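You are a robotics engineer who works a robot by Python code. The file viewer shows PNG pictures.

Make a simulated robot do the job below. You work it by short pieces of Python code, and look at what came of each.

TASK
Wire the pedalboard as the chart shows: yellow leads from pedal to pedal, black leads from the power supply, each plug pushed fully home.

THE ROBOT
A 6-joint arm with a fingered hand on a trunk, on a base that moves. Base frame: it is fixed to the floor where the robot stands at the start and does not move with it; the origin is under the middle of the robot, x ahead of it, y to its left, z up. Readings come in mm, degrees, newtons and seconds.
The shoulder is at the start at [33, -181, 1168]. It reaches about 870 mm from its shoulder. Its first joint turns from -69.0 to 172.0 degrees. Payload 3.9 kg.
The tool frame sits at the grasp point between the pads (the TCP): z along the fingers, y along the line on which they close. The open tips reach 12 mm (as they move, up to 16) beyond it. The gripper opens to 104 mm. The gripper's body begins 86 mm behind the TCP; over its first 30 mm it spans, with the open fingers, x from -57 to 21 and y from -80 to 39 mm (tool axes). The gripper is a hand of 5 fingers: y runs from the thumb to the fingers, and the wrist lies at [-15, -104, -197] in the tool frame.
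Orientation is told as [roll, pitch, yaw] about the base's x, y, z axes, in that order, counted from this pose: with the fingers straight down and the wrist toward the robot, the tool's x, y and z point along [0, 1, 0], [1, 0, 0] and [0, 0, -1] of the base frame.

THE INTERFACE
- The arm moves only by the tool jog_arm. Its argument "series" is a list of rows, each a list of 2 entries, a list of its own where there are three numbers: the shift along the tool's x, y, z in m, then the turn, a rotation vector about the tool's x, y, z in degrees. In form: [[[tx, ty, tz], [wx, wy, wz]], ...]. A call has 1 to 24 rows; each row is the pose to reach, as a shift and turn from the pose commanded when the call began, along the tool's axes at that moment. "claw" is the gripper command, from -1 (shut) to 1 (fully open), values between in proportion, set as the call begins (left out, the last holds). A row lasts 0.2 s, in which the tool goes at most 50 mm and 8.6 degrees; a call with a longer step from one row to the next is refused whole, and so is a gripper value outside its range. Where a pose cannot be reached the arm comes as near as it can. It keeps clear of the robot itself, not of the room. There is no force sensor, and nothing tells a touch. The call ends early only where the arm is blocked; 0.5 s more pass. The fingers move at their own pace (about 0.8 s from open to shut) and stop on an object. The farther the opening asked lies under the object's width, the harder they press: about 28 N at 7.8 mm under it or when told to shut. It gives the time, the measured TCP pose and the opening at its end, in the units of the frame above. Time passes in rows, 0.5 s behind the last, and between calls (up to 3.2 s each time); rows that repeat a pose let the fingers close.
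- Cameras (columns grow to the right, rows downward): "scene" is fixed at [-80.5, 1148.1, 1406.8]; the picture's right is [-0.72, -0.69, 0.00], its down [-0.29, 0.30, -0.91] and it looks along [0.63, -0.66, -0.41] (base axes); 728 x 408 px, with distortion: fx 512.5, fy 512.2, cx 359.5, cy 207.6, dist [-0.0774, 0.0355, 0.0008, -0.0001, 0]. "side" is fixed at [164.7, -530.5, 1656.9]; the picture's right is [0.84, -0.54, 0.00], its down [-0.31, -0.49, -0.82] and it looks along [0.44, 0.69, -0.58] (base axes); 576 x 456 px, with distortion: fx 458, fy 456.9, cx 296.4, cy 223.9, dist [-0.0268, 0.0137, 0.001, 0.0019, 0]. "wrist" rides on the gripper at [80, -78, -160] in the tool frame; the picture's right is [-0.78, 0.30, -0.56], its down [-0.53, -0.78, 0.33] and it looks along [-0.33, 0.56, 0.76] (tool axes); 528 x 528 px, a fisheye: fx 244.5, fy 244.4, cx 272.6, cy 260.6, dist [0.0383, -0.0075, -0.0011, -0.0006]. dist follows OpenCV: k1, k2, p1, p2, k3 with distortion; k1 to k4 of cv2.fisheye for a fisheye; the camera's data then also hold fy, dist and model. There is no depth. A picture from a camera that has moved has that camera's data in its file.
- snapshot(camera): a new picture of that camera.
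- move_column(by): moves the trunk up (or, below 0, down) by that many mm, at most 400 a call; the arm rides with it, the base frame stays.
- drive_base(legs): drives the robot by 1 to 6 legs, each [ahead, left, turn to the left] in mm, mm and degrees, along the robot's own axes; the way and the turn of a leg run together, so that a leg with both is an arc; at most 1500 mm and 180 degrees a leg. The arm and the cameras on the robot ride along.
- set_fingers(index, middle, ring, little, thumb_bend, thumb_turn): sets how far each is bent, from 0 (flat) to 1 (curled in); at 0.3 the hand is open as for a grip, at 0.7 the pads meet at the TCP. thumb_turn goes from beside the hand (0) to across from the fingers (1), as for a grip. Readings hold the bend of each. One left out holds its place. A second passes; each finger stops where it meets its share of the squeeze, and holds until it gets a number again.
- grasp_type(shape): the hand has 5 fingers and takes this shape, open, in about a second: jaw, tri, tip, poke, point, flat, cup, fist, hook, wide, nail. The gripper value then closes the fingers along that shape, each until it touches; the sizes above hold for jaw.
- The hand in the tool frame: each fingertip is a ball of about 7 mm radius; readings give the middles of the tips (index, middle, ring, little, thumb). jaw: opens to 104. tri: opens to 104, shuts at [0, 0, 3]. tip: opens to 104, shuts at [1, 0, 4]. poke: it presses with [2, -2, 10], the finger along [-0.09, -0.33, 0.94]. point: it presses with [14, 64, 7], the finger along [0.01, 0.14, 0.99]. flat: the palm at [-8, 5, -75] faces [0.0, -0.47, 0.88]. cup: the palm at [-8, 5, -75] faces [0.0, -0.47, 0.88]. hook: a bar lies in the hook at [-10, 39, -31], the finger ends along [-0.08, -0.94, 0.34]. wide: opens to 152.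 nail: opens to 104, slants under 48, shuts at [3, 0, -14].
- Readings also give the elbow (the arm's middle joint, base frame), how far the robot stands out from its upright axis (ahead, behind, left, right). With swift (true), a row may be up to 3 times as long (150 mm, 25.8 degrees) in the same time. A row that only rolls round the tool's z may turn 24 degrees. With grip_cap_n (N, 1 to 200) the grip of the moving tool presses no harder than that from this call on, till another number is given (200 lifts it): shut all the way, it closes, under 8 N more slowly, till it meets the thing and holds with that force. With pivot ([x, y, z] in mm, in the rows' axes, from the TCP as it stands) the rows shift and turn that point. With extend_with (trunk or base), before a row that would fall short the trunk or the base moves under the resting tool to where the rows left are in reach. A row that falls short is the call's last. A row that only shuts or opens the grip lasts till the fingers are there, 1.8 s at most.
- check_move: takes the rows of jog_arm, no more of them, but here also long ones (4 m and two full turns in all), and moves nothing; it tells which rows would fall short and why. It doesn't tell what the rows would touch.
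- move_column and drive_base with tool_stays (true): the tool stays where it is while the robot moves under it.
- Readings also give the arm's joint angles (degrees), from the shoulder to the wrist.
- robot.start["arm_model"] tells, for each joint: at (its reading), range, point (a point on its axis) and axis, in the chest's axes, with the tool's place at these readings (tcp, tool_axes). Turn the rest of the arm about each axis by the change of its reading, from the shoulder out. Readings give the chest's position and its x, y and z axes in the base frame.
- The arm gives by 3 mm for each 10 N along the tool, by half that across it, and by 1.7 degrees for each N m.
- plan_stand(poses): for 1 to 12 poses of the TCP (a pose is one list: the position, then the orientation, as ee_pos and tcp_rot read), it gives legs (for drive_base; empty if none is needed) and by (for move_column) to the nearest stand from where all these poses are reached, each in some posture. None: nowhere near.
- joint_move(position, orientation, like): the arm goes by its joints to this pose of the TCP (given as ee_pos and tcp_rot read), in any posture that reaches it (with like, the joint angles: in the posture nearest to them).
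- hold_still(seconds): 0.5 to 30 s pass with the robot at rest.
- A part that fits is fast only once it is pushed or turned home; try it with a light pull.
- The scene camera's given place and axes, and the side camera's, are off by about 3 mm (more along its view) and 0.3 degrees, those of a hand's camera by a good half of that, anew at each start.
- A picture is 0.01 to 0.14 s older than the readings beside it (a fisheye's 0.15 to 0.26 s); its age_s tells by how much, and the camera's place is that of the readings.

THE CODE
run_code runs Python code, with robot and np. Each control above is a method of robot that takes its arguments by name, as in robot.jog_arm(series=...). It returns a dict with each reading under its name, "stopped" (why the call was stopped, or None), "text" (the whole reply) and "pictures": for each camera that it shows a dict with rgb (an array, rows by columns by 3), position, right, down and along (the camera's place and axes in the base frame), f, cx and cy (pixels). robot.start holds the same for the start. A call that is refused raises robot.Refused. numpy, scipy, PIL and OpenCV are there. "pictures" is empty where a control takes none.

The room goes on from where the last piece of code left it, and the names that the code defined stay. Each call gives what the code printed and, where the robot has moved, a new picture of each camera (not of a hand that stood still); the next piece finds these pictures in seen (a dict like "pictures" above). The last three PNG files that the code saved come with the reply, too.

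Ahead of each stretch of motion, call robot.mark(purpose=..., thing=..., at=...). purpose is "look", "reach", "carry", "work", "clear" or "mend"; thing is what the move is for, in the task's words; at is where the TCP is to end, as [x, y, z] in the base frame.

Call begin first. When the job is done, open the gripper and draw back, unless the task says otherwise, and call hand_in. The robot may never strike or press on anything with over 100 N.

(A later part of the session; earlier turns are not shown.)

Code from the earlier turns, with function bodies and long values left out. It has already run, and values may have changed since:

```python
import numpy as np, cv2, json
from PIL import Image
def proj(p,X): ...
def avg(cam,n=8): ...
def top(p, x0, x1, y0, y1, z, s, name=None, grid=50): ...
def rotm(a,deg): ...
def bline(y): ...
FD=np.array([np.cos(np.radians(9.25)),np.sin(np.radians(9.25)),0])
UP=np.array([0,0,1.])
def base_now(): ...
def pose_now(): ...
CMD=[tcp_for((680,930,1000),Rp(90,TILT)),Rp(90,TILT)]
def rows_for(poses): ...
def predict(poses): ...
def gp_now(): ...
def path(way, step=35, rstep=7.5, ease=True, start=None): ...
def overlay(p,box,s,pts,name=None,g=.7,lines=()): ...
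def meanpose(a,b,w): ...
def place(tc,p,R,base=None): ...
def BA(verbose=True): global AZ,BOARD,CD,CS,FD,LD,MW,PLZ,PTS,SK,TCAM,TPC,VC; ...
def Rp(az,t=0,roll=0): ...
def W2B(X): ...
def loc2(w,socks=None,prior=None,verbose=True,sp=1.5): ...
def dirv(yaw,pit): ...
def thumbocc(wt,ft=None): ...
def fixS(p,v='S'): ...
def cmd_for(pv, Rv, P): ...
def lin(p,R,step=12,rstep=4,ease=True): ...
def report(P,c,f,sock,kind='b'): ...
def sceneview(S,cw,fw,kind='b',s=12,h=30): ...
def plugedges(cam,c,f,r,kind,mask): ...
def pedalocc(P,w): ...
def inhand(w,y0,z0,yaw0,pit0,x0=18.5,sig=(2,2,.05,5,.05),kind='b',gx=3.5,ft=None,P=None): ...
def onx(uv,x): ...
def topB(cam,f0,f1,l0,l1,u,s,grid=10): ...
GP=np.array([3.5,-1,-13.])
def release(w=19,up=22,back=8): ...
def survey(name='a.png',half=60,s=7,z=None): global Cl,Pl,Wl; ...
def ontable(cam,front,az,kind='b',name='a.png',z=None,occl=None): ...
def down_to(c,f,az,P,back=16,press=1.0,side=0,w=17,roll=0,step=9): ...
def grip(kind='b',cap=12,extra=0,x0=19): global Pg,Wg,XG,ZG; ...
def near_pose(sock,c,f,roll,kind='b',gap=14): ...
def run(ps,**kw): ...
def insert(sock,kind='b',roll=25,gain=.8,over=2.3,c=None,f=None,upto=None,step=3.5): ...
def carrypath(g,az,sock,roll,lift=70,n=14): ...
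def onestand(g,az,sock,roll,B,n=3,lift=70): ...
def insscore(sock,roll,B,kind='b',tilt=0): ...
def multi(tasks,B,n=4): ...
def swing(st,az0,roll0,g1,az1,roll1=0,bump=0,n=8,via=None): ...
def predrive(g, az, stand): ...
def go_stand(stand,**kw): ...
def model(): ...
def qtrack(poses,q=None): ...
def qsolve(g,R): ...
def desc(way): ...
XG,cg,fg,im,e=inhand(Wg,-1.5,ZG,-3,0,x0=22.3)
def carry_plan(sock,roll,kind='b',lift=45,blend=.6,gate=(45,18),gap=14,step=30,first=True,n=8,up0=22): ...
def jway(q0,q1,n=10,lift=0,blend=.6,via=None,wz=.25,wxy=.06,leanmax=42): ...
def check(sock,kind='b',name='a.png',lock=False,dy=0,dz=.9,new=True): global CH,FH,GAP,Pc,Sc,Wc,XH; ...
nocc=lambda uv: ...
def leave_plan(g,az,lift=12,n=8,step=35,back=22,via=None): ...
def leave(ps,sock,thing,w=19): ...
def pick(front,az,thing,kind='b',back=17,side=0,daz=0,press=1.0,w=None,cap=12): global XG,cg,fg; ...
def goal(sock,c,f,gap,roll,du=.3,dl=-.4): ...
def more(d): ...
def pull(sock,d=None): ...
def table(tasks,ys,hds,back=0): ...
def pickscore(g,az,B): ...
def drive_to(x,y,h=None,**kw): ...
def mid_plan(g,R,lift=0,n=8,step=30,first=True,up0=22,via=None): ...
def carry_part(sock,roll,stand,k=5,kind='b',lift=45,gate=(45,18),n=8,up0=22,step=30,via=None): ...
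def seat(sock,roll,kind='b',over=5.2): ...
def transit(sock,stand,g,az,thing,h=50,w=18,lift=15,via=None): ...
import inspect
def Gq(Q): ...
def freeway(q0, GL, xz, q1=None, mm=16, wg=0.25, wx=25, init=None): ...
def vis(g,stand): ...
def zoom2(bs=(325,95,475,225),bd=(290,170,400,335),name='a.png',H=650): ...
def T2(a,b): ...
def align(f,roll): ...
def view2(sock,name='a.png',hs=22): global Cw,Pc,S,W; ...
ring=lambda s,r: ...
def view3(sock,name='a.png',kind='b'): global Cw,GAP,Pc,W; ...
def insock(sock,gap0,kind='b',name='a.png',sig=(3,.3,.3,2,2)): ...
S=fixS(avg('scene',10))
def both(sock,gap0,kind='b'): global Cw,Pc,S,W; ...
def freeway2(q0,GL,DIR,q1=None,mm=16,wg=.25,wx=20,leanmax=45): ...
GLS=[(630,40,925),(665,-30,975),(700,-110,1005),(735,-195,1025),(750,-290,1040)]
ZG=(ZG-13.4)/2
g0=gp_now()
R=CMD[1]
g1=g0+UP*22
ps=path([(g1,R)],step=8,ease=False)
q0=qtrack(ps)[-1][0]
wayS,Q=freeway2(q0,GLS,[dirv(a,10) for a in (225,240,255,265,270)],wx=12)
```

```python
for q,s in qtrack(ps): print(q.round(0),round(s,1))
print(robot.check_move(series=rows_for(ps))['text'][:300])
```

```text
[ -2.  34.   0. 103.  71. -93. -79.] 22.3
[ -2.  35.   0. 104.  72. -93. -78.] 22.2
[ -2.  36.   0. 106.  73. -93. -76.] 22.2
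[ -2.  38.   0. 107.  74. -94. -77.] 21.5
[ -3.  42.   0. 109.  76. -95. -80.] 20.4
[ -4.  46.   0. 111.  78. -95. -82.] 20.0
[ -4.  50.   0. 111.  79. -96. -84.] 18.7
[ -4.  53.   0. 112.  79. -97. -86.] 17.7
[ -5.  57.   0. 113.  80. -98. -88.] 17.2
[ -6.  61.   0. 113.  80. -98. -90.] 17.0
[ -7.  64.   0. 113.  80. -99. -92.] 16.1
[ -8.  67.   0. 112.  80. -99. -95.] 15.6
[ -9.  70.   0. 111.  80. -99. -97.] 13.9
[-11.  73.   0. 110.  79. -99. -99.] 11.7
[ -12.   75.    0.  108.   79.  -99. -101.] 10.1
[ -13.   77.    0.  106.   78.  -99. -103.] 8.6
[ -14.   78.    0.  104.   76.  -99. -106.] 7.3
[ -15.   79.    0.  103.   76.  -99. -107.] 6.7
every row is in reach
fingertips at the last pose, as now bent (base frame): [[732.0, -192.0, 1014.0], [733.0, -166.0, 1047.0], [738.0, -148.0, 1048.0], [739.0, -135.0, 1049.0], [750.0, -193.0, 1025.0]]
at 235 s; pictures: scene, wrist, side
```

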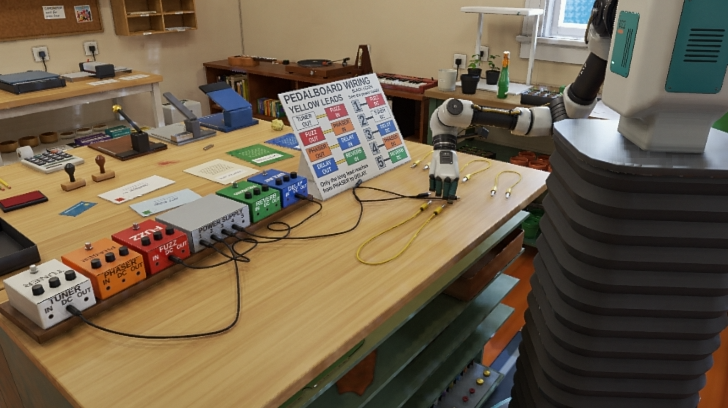

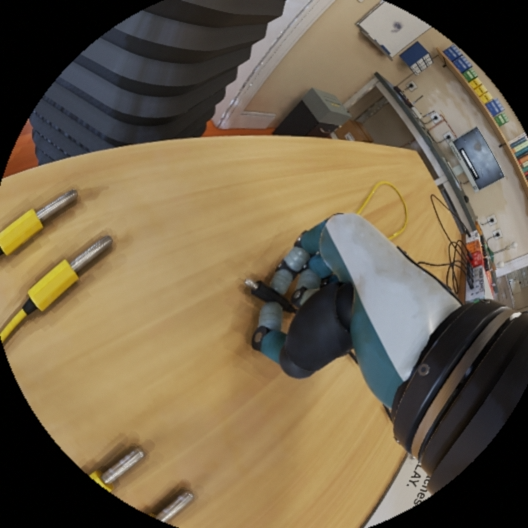

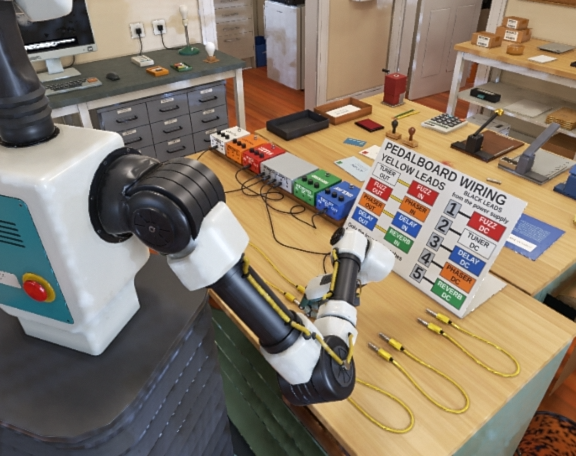

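```python
src=inspect.getsource(freeway2).replace('max(80,q0[1])','max(71,q0[1])');exec(src)
ps=path([(g1,R)],step=8,ease=False)
wayS,Q=freeway2(q0,GLS,[dirv(a,10) for a in (225,240,255,265,270)],wx=8,leanmax=55);desc(wayS);print(Q.round(0))
ps+=path(wayS[:4],step=24,rstep=8,start=(g1,R));print(predict(ps));assert predict(ps)[1]>8
robot.mark(purpose='work',thing='draw the fifth black lead off the fourth',at=[float(v) for v in ps[-1][0]])
run(ps);S=fixS(avg('scene',4));overlay(S,(215,130,515,270),5,[],'a.png',g=.75);None
```

```text
[631.  35. 928.] FLU [-283. -561.   26.] az 229 lean 10 xz -0.04
   [667. -30. 969.] FLU [-258. -632.   68.] az 238 lean 24 xz 0.03
   [ 708. -107.  996.] FLU [-230. -714.   94.] az 241 lean 37 xz 0.19
   [ 747. -189. 1008.] FLU [-205. -802.  106.] az 237 lean 48 xz 0.33
   [ 765. -281. 1013.] FLU [-202. -896.  111.] az 230 lean 57 xz 0.48
[[  -5.   46.    0.  113.   73.  -95.  -80.]
 [  -7.   58.    0.  118.   71.  -98.  -83.]
 [ -11.   68.    0.  115.   66.  -99.  -88.]
 [ -15.   72.    0.  106.   60. -100.  -93.]
 [ -17.   73.    0.   94.   53. -100.  -99.]]
(array([ -15.,   72.,    0.,  106.,   60., -100.,  -93.]), np.float64(9.3))
18 (array([ -15.,   72.,    0.,  106.,   60., -100.,  -93.]), np.float64(9.3))
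t 238.7 stopped None pos [ 755.8 -196.5  996.5] err(F,L,U) [ 1.27 -3.1  -0.55] rot [0.14 0.04 0.07] w 7.2 q [-13.4, 71.5, 0.0, 105.9, 59.5, -101.1, -94.0]
at 239 s; pictures: scene, wrist, side, a.png
```

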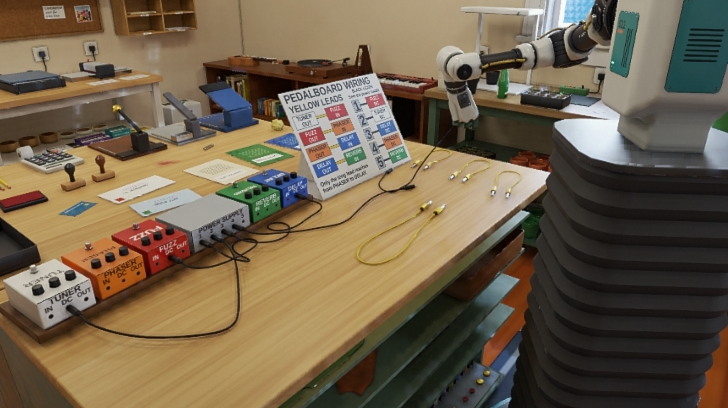

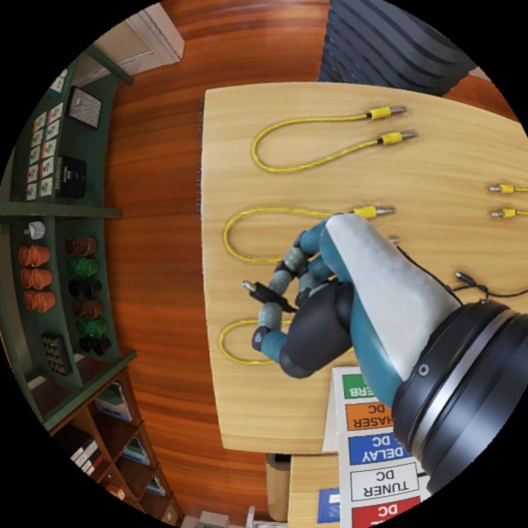

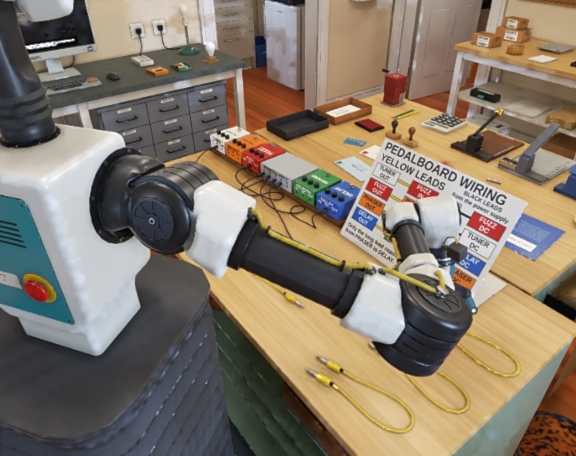

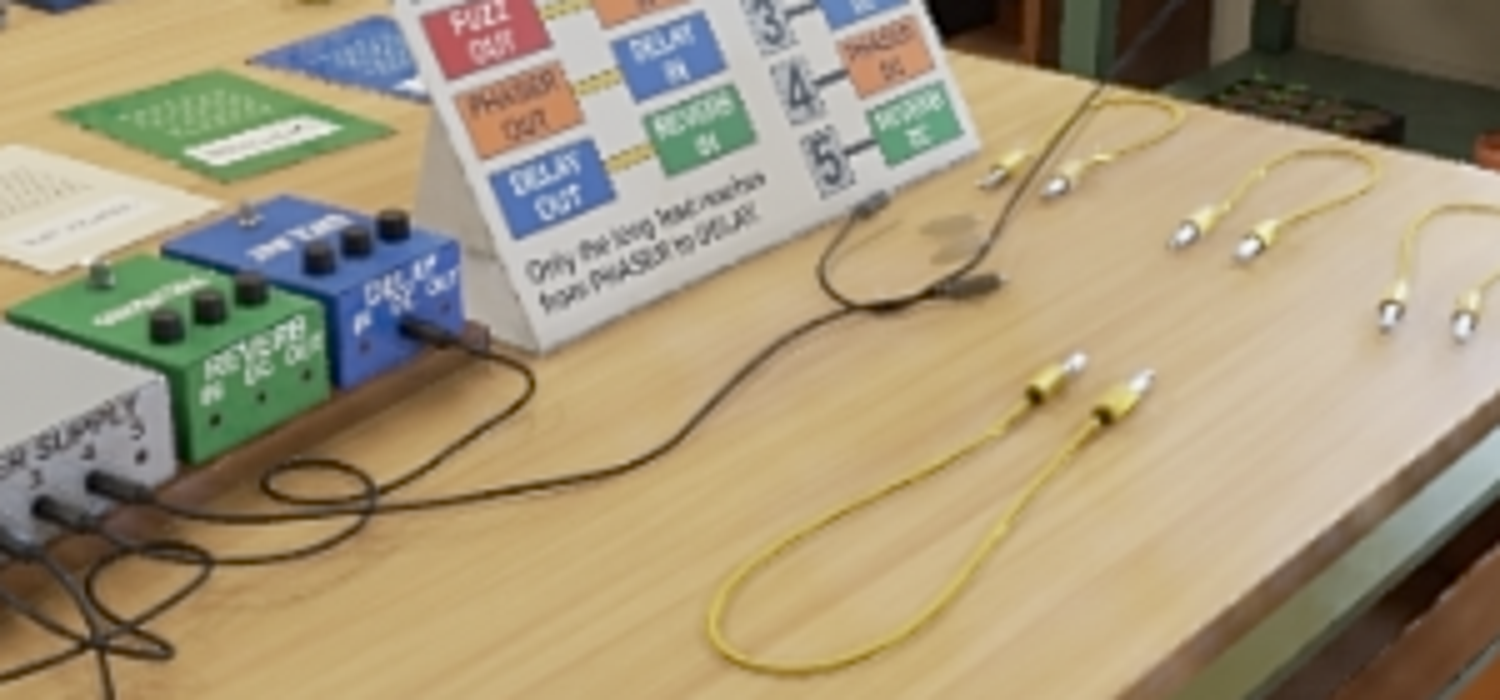

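```python
W=avg('wrist',6);Pw=loc2(W,verbose=False);Cw=place(TCAM,*Pw,W);S=fixS(avg('scene',6))
a=top(S,660,900,-60,300,866,2.6,grid=20);b=top(Cw,660,900,-60,300,866,2.6,grid=20);Image.fromarray(np.hstack([a,b])).save('a.png')
overlay(S,(365,155,430,205),16,[],'b.png',g=.75);None
```

```text
at 239 s; pictures: a.png, b.png
```

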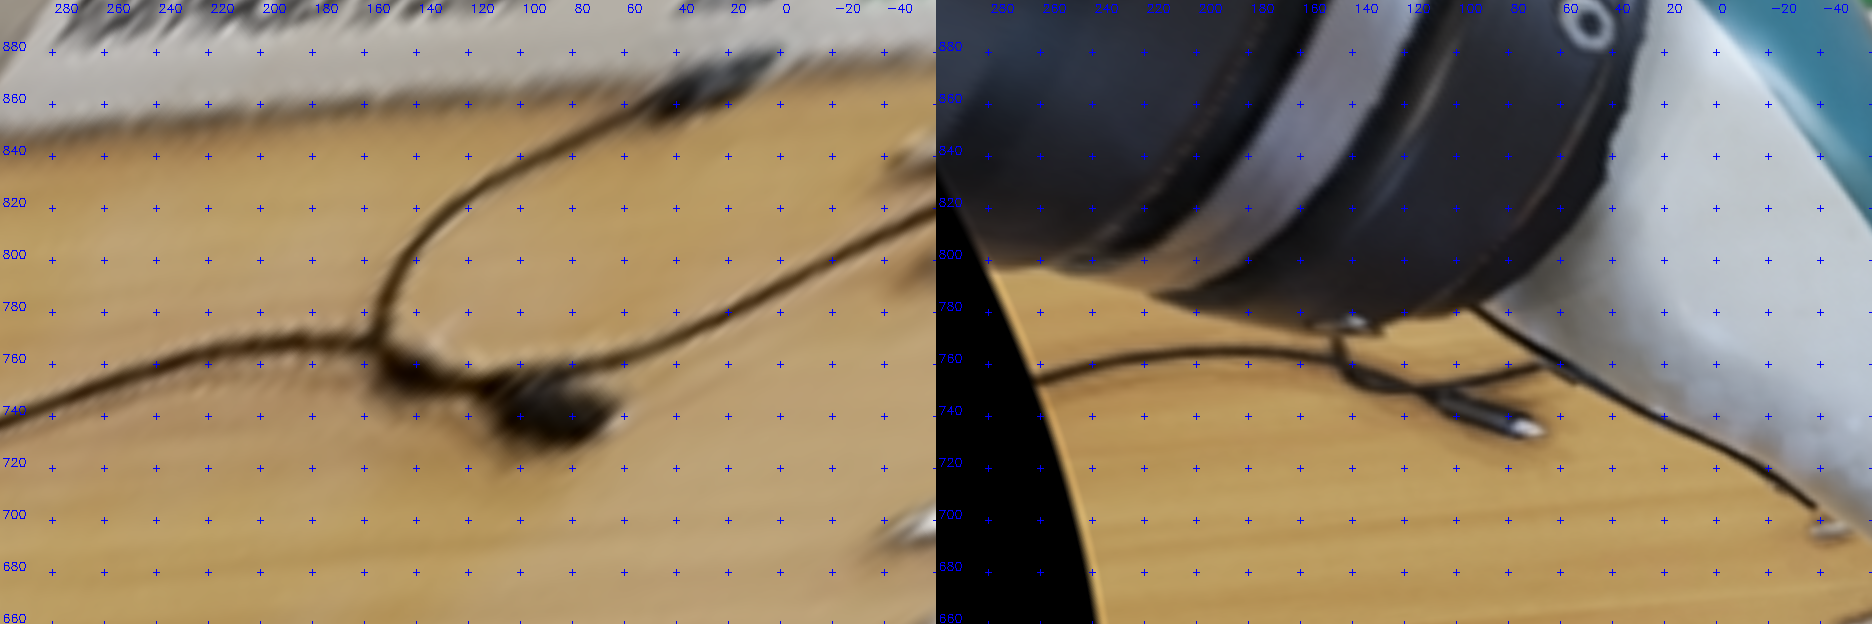

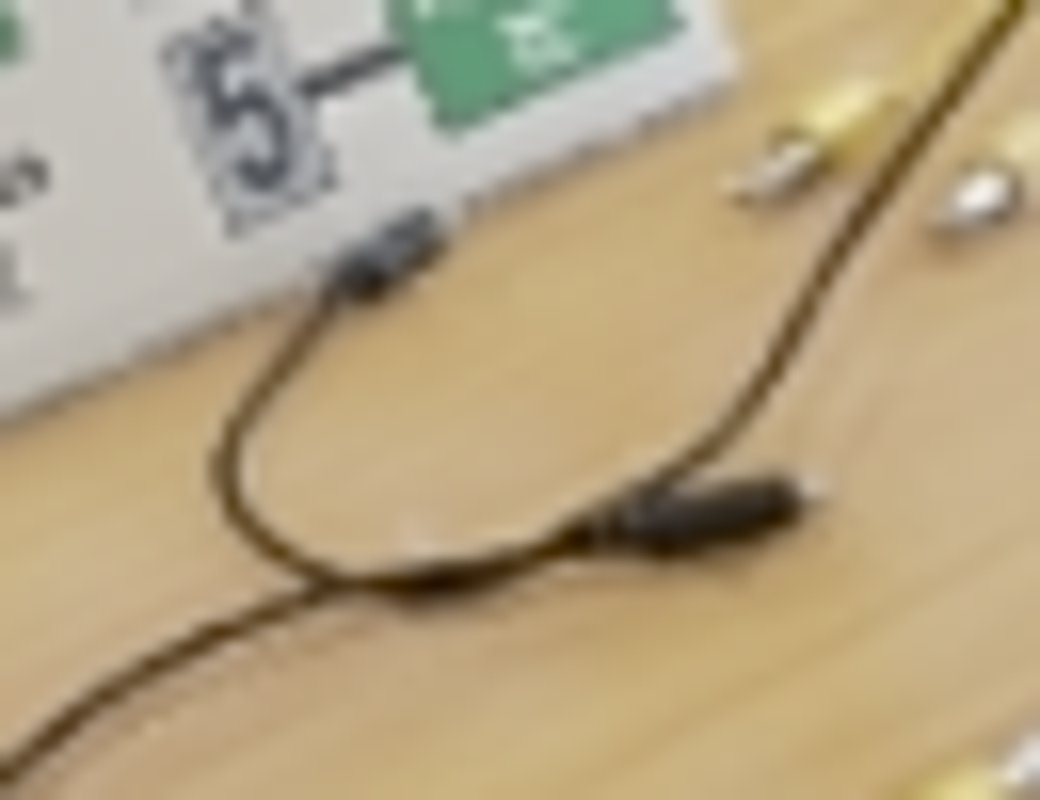

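```python
SB=(bline(600),600,50)
gm=np.array([700,335,1190.])
for az_,t_,r_ in [(20,30,20),(40,30,10),(60,30,10),(40,35,0)]:
    Rm=Rp(az_,t_,r_);q1,s1=qsolve(gm,Rm);b=base_now()
    pp=[]
    for s in np.linspace(0,1,11):
        st=np.array(b)*(1-s)+np.array(SB)*s;Rz=rotm(UP,-(st[2]-b[2]));g=np.r_[b[:2],0]+Rz@(gm-np.r_[st[:2],0]);pp.append((g-Rz@Rm@GP,Rz@Rm))
    tr=qtrack(pp,q1);print((az_,t_,r_),q1.round(0),[round(s) for q,s in tr],tr[-1][0].round(0))
```

```text
(20, 30, 20) [  47.  -26.    0.   85.  -54. -113.  110.] [-3, -2, -7, -13, -20, -27, -99, -99, -99, -99, -99] [ -21.   50.    0.  153.  -11. -159.  136.]
(40, 30, 10) [  43.  -28.    0.   91.  -57. -104.   86.] [-5, 0, 2, -5, -13, -18, -99, -99, -99, -99, -99] [ -30.   49.    0.  158.  -18. -155.  114.]
(60, 30, 10) [  41.  -25.    0.  100.  -44. -103.   67.] [-2, 5, -1, -8, -11, -99, -99, -99, -99, -99, -99] [ -25.   48.    0.  167.    2. -161.  105.]
(40, 35, 0) [ 37. -32.   0.  91. -69. -92.  87.] [-9, -5, 2, 10, 1, -7, -99, -99, -99, -99, -99] [ -35.   49.    0.  157.  -26. -152.  108.]
at 239 s; pictures: none, as the robot has not moved
```

```python
for st in [(500,30),(500,33),(530,32),(550,33),(570,33),(600,35)]:
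    SB=(bline(st[0]),)+st;gn,Rn_=near_pose('R_dc',cg,fg,27);out=[]
    for g in (gn+FD*29,gn,gn-FD*40+UP*22):
        gv,a=predrive(g,0,SB);q1,s1=qsolve(gv,rotm(UP,a)@Rn_);out.append((q1.round(0).astype(int).tolist(),round(s1)))
    print(st,out,gv.round(0))
SB=(bline(530),530,32);gv,a=predrive(gn-FD*40+UP*22,0,SB);q1,s1=qsolve(gv,rotm(UP,a)@Rn_)
GL=[(722,-135,1110),(695,-80,1220),(672,-30,1315),(660,15,1372),(665,50,1335),(675,70,1270),(695,90,1180),(725,110,1080),(755,125,990)]
way,Q=freeway(model()[0],GL,[.45,.55,.6,.6,.6,.55,.45,.3,.15],q1=q1,wx=14);desc(way);print(Q.round(0))
ps=path(way[:6],step=28,rstep=8);print(len(ps),predict(ps))
```

```text
(500, 30) [([55, 7, 0, 27, -6, -84, 104], 14), ([44, 7, 0, 47, -5, -94, 105], 21), ([35, 7, 0, 68, -5, -105, 105], 10)] [786. 188. 923.]
(500, 33) [([50, 11, 0, 36, -3, -88, 105], 21), ([41, 10, 0, 53, -2, -96, 106], 19), ([32, 10, 0, 72, -1, -107, 107], 8)] [790. 156. 923.]
(530, 32) [([49, 12, 0, 38, -2, -89, 102], 22), ([39, 12, 0, 54, 0, -96, 104], 19), ([31, 13, 0, 73, 1, -107, 105], 8)] [795. 137. 923.]
(550, 33) [([46, 16, 0, 42, 1, -90, 101], 25), ([37, 16, 0, 57, 3, -97, 103], 18), ([28, 17, 0, 76, 5, -107, 106], 8)] [800. 107. 923.]
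(570, 33) [([44, 18, 0, 43, 2, -91, 100], 24), ([36, 18, 0, 58, 5, -97, 102], 18), ([27, 20, 0, 77, 8, -107, 105], 8)] [804.  87. 923.]
(600, 35) [([40, 23, 0, 49, 7, -92, 100], 23), ([31, 24, 0, 63, 11, -98, 103], 17), ([22, 27, 0, 81, 15, -106, 108], 9)] [808.  35. 923.]
   [ 747. -114. 1074.] FLU [-193. -727.  172.] az 202 lean 25 xz 0.2
   [ 728.  -27. 1191.] FLU [-198. -639.  290.] az 189 lean 24 xz 0.41
   [ 697.   22. 1309.] FLU [-221. -585.  407.] az 196 lean 43 xz 0.59
   [ 670.   42. 1366.] FLU [-243. -561.  465.] az 198 lean 51 xz 0.7
   [ 666.   59. 1337.] FLU [-245. -543.  435.] az 176 lean 52 xz 0.79
   [ 676.   73. 1269.] FLU [-233. -531.  367.] az 141 lean 52 xz 0.75
   [ 697.   92. 1178.] FLU [-209. -516.  276.] az 112 lean 53 xz 0.62
   [ 732.  114. 1076.] FLU [-171. -500.  175.] az 83 lean 53 xz 0.45
   [777. 132. 978.] FLU [-124. -489.   76.] az 50 lean 47 xz 0.24
[[   6.   75.    0.   95.   94. -102.  -64.]
 [  22.   77.    0.   87.  124. -102.  -38.]
 [  34.   75.    0.   86.  143. -102.  -19.]
 [  41.   74.    0.   89.  148. -100.   -4.]
 [  38.   73.    0.   95.  140. -100.   11.]
 [  32.   70.    0.  101.  124.  -99.   26.]
 [  25.   62.    0.  105.  103.  -99.   43.]
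 [  20.   49.    0.  102.   76.  -99.   62.]
 [  21.   31.    0.   92.   42. -101.   82.]]
25 (array([ 32.,  70.,   0., 101., 124., -99.,  26.]), np.float64(8.3))
at 239 s; pictures: none, as the robot has not moved
```

```python
SB=(bline(520),520,31);gv,a=predrive(gn-FD*40+UP*22,0,SB);q1,s1=qsolve(gv,rotm(UP,a)@Rn_);print(gv,q1,s1)
GL=[(722,-125,1110),(695,-65,1220),(672,-15,1315),(660,25,1372),(665,55,1335),(675,75,1270),(695,100,1180),(725,125,1080),(755,145,990)]
for wx,xz in ((0,[0]*9),(8,[.3,.3,.3,.3,.3,.3,.3,.25,.15])):
    way,Q=freeway(model()[0],GL,xz,q1=q1,wx=wx,wg=.4);desc(way);print(Q.round(0))
    ps=path(way[:6],step=28,rstep=8);print(len(ps),predict(ps))
```

```text
[792.07 157.98 923.29] [  32.45   10.29    0.     70.88   -1.39 -105.99  104.72] 9.007380202354426
   [ 739. -112. 1088.] FLU [-200. -724.  187.] az 202 lean 25 xz 0.22
   [ 714.  -33. 1204.] FLU [-212. -642.  303.] az 188 lean 28 xz 0.47
   [ 686.   15. 1313.] FLU [-232. -590.  411.] az 195 lean 46 xz 0.67
   [ 667.   39. 1368.] FLU [-248. -563.  467.] az 194 lean 54 xz 0.76
   [ 666.   59. 1336.] FLU [-245. -544.  435.] az 169 lean 58 xz 0.85
   [ 676.   77. 1269.] FLU [-233. -528.  368.] az 133 lean 59 xz 0.81
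   [ 695.  100. 1179.] FLU [-210. -508.  278.] az 107 lean 59 xz 0.66
   [ 727.  127. 1079.] FLU [-174. -487.  177.] az 82 lean 56 xz 0.49
   [768. 151. 982.] FLU [-129. -470.   80.] az 51 lean 50 xz 0.26
[[   6.   77.    0.   96.   97. -103.  -61.]
 [  22.   79.    0.   88.  127. -104.  -34.]
 [  33.   77.    0.   86.  145. -103.  -14.]
 [  40.   74.    0.   89.  149. -101.    2.]
 [  37.   73.    0.   93.  141. -100.   16.]
 [  31.   69.    0.   99.  127.  -99.   31.]
 [  25.   61.    0.  102.  106.  -99.   46.]
 [  21.   47.    0.  102.   78.  -99.   63.]
 [  22.   29.    0.   92.   43. -101.   82.]]
24 (array([ 31.,  69.,   0.,  99., 127., -99.,  31.]), np.float64(6.7))
   [ 739. -111. 1088.] FLU [-200. -724.  186.] az 203 lean 25 xz 0.22
   [ 715.  -33. 1204.] FLU [-212. -642.  303.] az 191 lean 26 xz 0.43
   [ 686.   15. 1313.] FLU [-232. -590.  411.] az 198 lean 43 xz 0.6
   [ 666.   39. 1369.] FLU [-248. -563.  467.] az 199 lean 49 xz 0.68
   [ 665.   59. 1336.] FLU [-246. -543.  435.] az 178 lean 50 xz 0.77
   [ 676.   77. 1269.] FLU [-233. -528.  368.] az 146 lean 50 xz 0.74
   [ 695.  100. 1179.] FLU [-209. -508.  278.] az 117 lean 51 xz 0.62
   [ 727.  127. 1079.] FLU [-174. -487.  178.] az 87 lean 51 xz 0.48
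   [768. 150. 982.] FLU [-130. -470.   81.] az 53 lean 48 xz 0.27
[[   6.   77.    0.   96.   97. -103.  -63.]
 [  22.   79.    0.   88.  127. -104.  -38.]
 [  33.   77.    0.   87.  145. -103.  -19.]
 [  41.   75.    0.   90.  148. -101.   -5.]
 [  38.   73.    0.   95.  139. -100.    9.]
 [  33.   70.    0.  102.  123.  -99.   24.]
 [  25.   61.    0.  105.  102.  -99.   41.]
 [  20.   47.    0.  104.   75.  -99.   59.]
 [  22.   29.    0.   93.   41. -101.   80.]]
24 (array([ 33.,  70.,   0., 102., 123., -99.,  24.]), np.float64(7.1))
at 239 s; pictures: none, as the robot has not moved
```

```python
wayL=way;ps=path(wayL[:4],step=28,rstep=8);print(robot.check_move(series=rows_for(ps))['text'][:60])
robot.mark(purpose='carry',thing='fifth black lead, lifted clear of the fourth, to REVERB DC',at=[float(v) for v in ps[-1][0]])
run(ps);S,Dv=zoom2((345,105,480,215),(290,200,420,335))
```

```text
every row is in reach
fingertips at the last pose, as now be
19 (array([  41.,   75.,    0.,   90.,  148., -101.,   -5.]), np.float64(7.0))
t 243.7 stopped None pos [ 661.    43.4 1357.6] err(F,L,U) [ 1.99 -1.27 -0.87] rot [-0.11  0.04  0.03] w 7.4 q [43.5, 71.2, 0.0, 87.9, 145.5, -103.2, -3.1]
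at 244 s; pictures: scene, wrist, side, a.png
```

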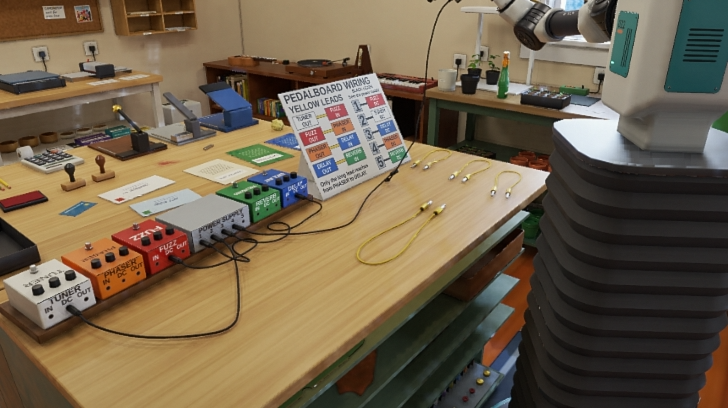

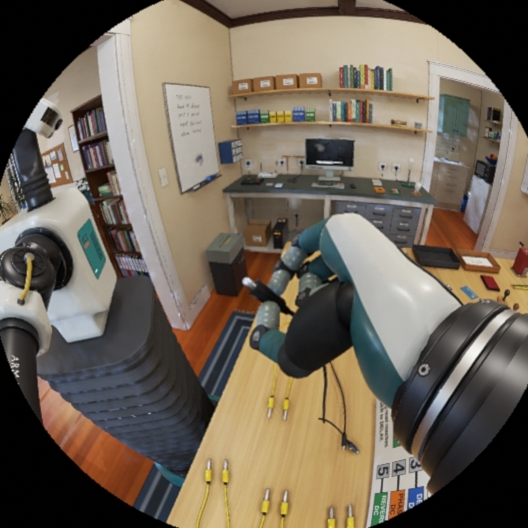

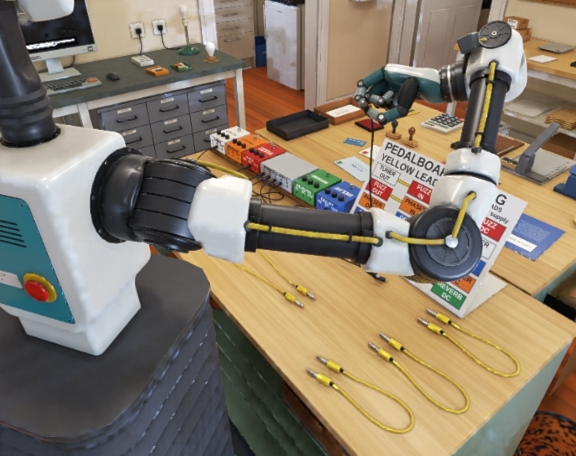

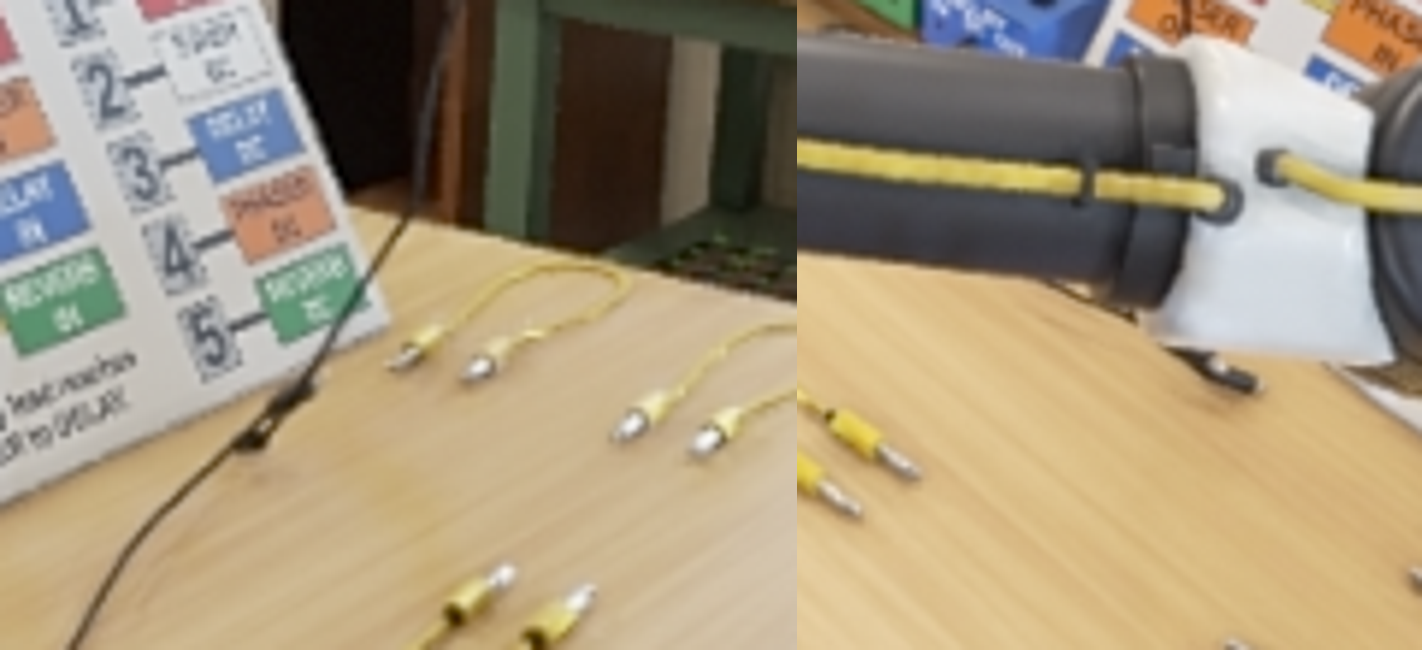

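```python
def zoom3(X,hw=30,hs=20,hd=22,name='a.png',H=600):
    global W,Cw,S,Dv
    W=avg('wrist',8);Cw=place(TCAM,*meanpose(*pose_now(),W),W);S=fixS(avg('scene',8));Dv=fixS(avg('side',6),'D');o=[]
    for cam,h in ((Cw,hw),(S,hs),(Dv,hd)):
        u=proj(cam,np.array(X,float))[0].round().astype(int);print(u[0]-h,u[1]-h,H/(2*h));o.append(overlay(cam,(u[0]-h,u[1]-h,u[0]+h,u[1]+h),H/(2*h),[],g=.6)[:H-1])
    Image.fromarray(np.hstack(o)).save(name)
zoom3((785,105,880))
```

```text
312 411 10.0
373 160 15.0
347 256 13.636363636363637
at 244 s; pictures: a.png
```

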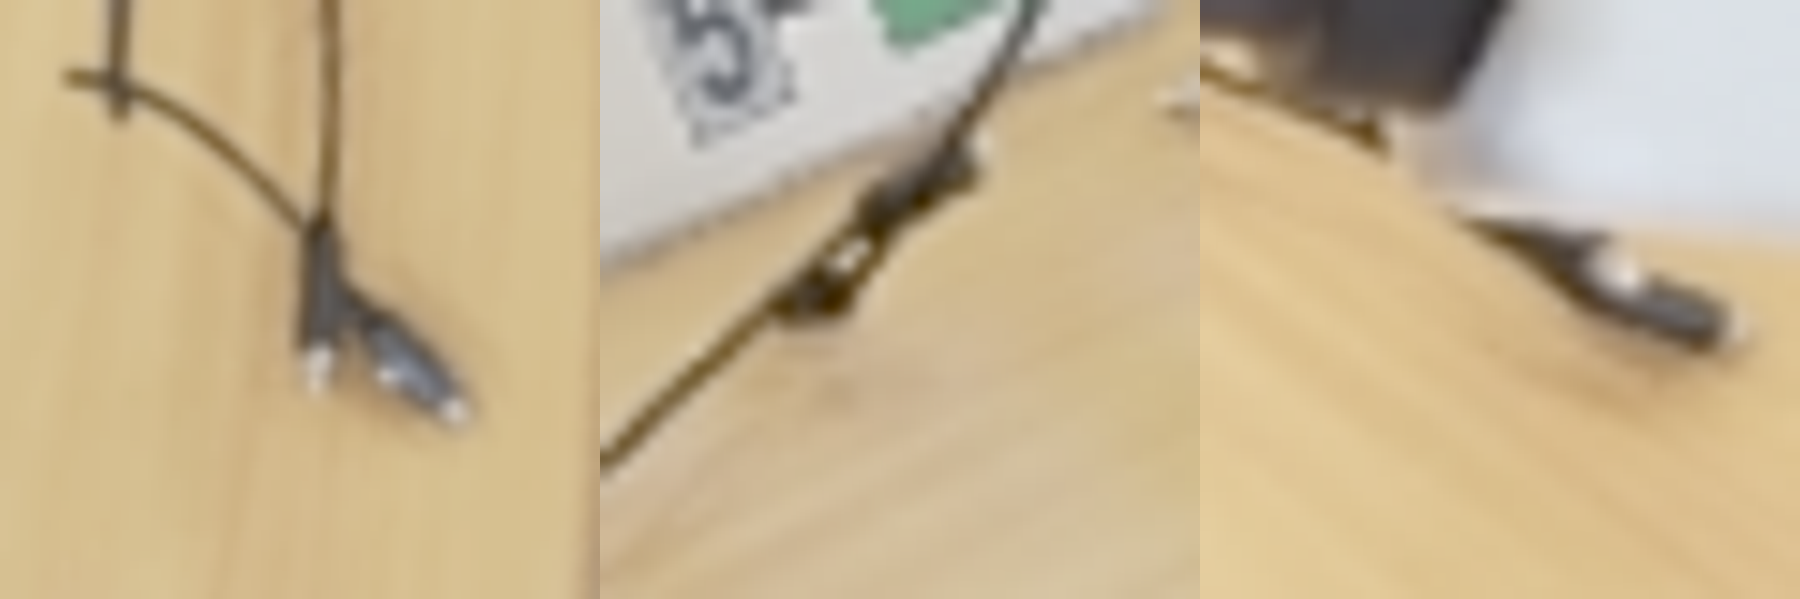

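```python
g0=gp_now();R=CMD[1];ps=path([(g0+[-4,0,42],R)],step=14);print(predict(ps));run(ps)
zoom3((745,85,880),hw=45,hs=32,hd=35)
```

```text
(array([  52.,   68.,    0.,   87.,  145., -106.,    5.]), np.float64(9.1))
5 (array([  52.,   68.,    0.,   87.,  145., -106.,    5.]), np.float64(9.1))
t 245.9 stopped None pos [ 658.6   42.2 1398.7] err(F,L,U) [ 3.38 -2.71 -1.77] rot [-0.11  0.04  0.03] w 6.7 q [52.6, 68.2, 0.0, 86.6, 144.1, -106.5, 5.0]
278 404 6.666666666666667
376 150 9.375
327 253 8.571428571428571
at 246 s; pictures: scene, wrist, side, a.png
```

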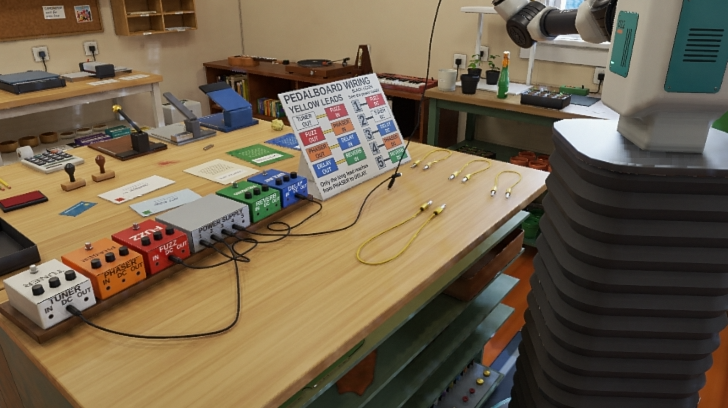

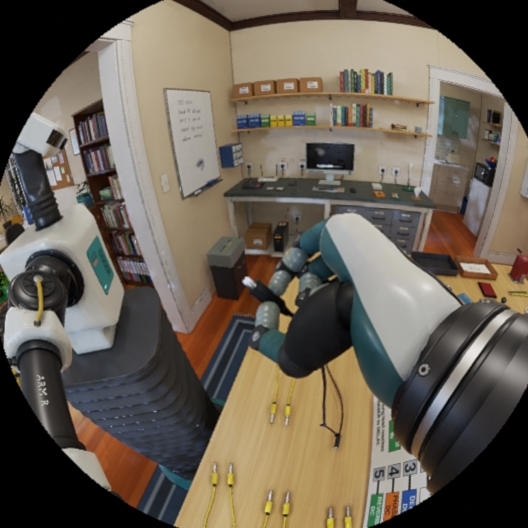

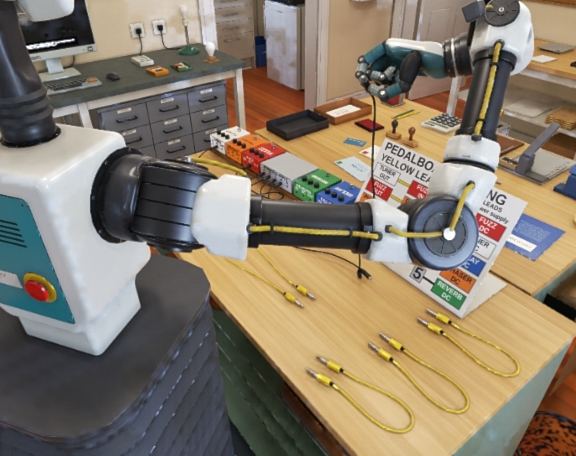

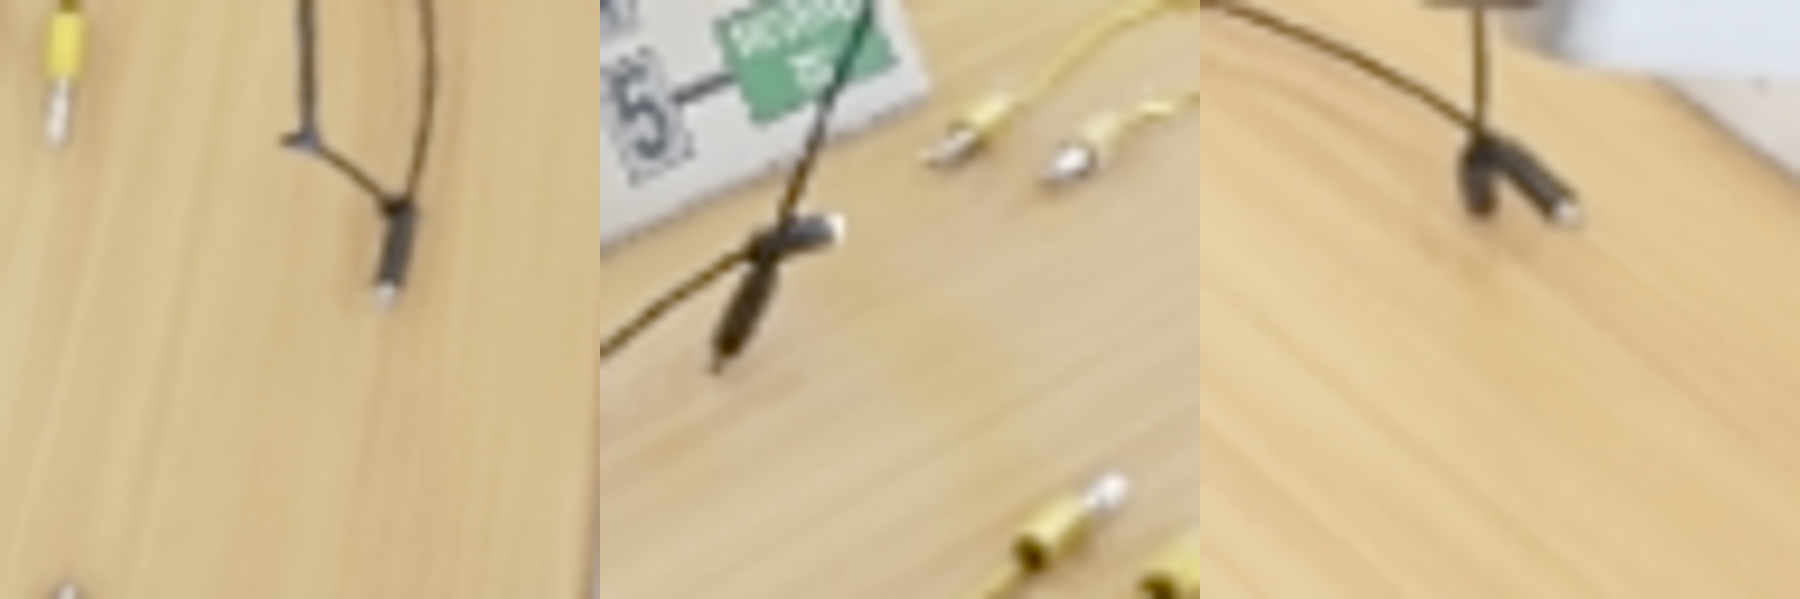

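```python
g0=gp_now();R=CMD[1];ps=path([(g0+[22,22,30],R)],step=12);print(predict(ps));run(ps)
zoom3((725,85,880),hw=45,hs=32,hd=35)
```

```text
(array([  66.,   57.,    0.,   80.,  135., -113.,   13.]), np.float64(1.7))
5 (array([  66.,   57.,    0.,   80.,  135., -113.,   13.]), np.float64(1.7))
t 247.6 stopped None pos [ 679.2   64.4 1431.3] err(F,L,U) [ 2.03 -2.28  0.83] rot [-0.21  0.04  0.13] w 6.6 q [65.8, 57.3, 0.0, 79.3, 134.5, -114.1, 12.6]
259 410 6.666666666666667
382 152 9.375
320 256 8.571428571428571
at 255 s; pictures: scene, wrist, side, a.png
```

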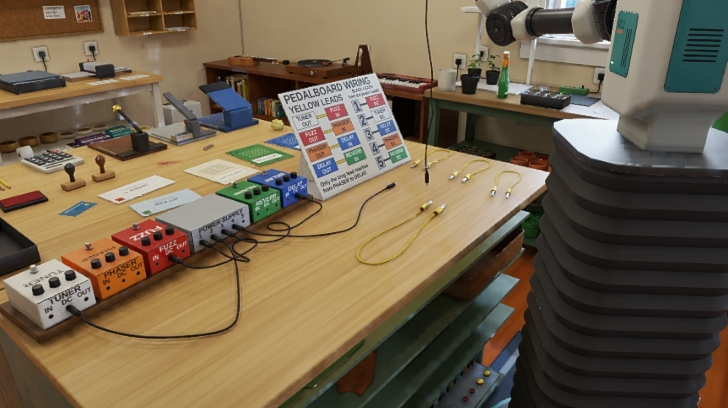

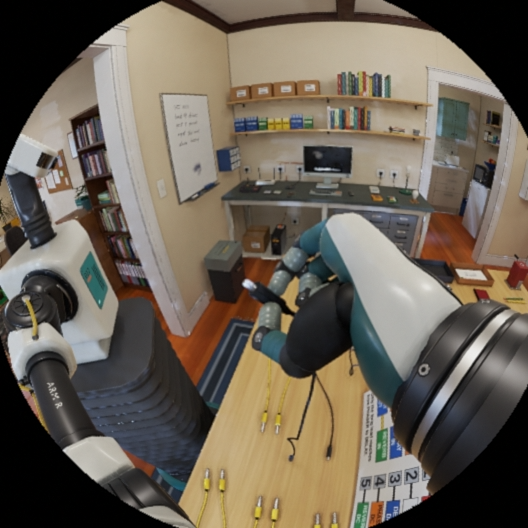

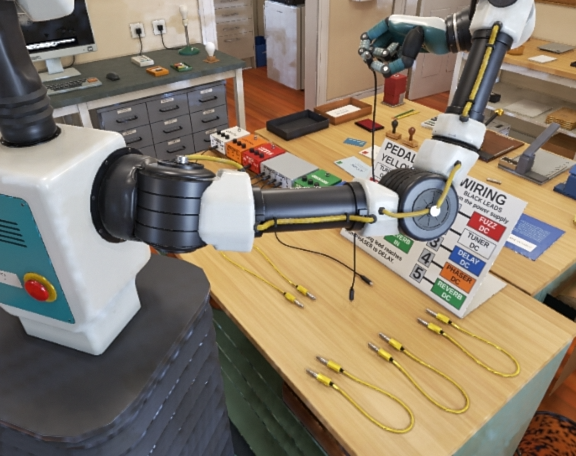

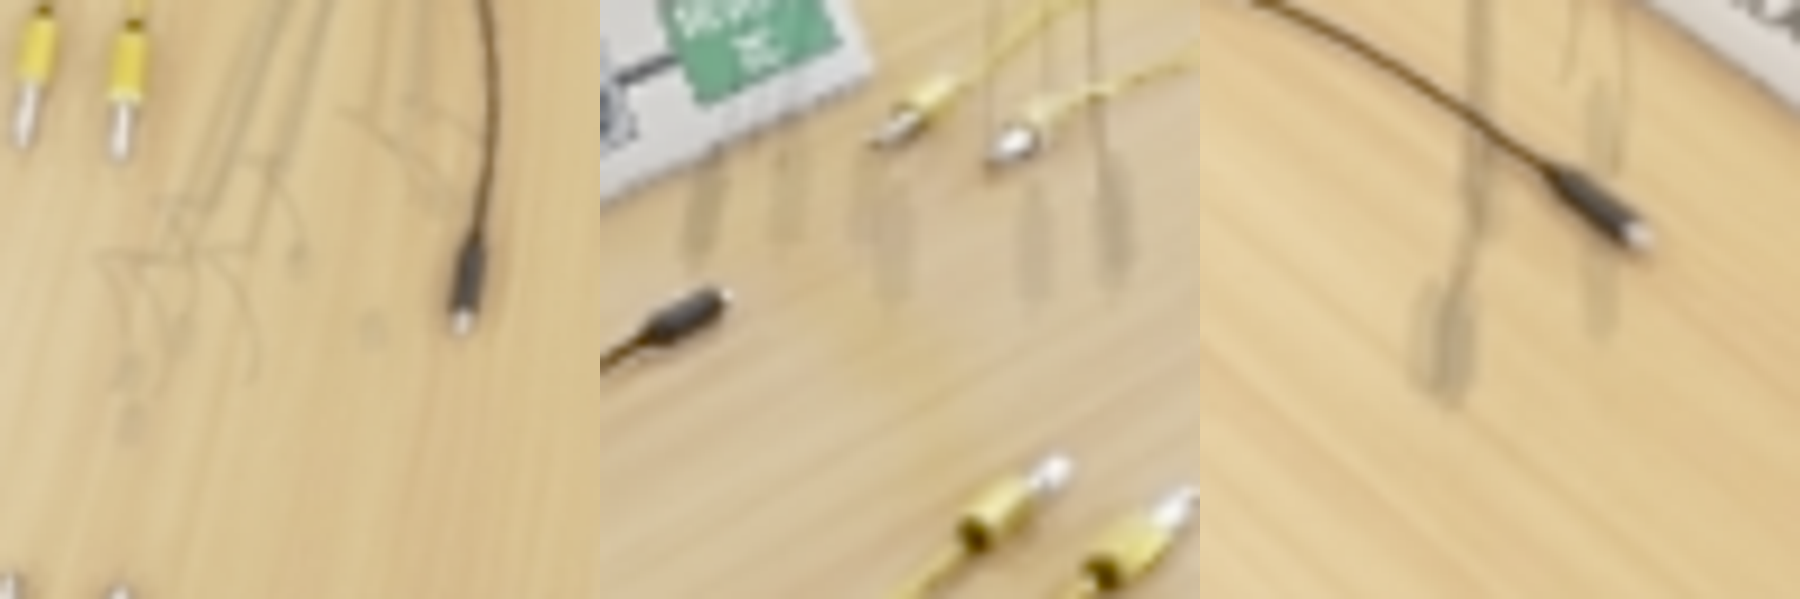

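```python
GL=[(678,72,1380),(682,82,1320),(692,100,1255),(705,115,1175),(730,130,1080),(760,148,990)]
way,Q=freeway(model()[0],GL,[.7,.7,.65,.55,.4,.2],q1=q1,wx=8,wg=.4);desc(way);print(Q.round(0))
ps=path(way[:3],step=24,rstep=8);print(len(ps),[round(s) for q,s in qtrack(ps)])
robot.mark(purpose='carry',thing='fifth black lead to REVERB DC',at=[float(v) for v in gn-Rn_@GP])
run(ps);go_stand(SB);print(gp_now());Dv=fixS(avg('side',4),'D');top(Dv,560,900,-60,620,864,1.8,'a.png',grid=50);None
```

```text
[ 682.   76. 1383.] FLU [-226. -530.  481.] az 167 lean 48 xz 0.73
   [ 683.   84. 1320.] FLU [-224. -522.  418.] az 142 lean 43 xz 0.67
   [ 691.  100. 1254.] FLU [-213. -508.  353.] az 124 lean 42 xz 0.58
   [ 706.  116. 1174.] FLU [-196. -494.  272.] az 105 lean 43 xz 0.51
   [ 733.  132. 1079.] FLU [-167. -482.  177.] az 78 lean 47 xz 0.44
   [769. 151. 985.] FLU [-128. -470.   83.] az 47 lean 45 xz 0.27
[[  50.   67.    0.   95.  128. -101.   22.]
 [  39.   71.    0.  106.  117.  -96.   32.]
 [  32.   67.    0.  112.  103.  -95.   43.]
 [  24.   58.    0.  113.   86.  -97.   55.]
 [  19.   43.    0.  108.   63.  -99.   69.]
 [  22.   26.    0.   94.   34. -101.   86.]]
10 [4, 8, 12, 15, 17, 18, 19, 20, 20, 20]
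10 (array([ 32.,  67.,   0., 112., 103., -95.,  43.]), np.float64(3.9))
t 257.6 stopped None pos [ 687.2   99.9 1241.4] err(F,L,U) [ 1.65 -1.14 -0.78] rot [ 0.17 -0.04 -0.22] w 6.5 q [29.9, 69.6, 0.0, 111.8, 104.9, -93.0, 42.1]
{'time': 260.9, 'stopped': None, 'ee_pos': [649.5, 448.2, 1241.9], 'tcp_rot': [38.1, 18.8, 40.0], 'width': 6.5, 'joint angles': [30.3, 69.1, 0.0, 111.8, 104.7, -93.6, 42.4], 'robot x, y, heading': [144.5, 516.8, 30.9]}
cmd-read [ 2.22 -2.06  0.09]
[ 657.43  444.06 1254.05]
at 261 s; pictures: scene, wrist, side, a.png
```

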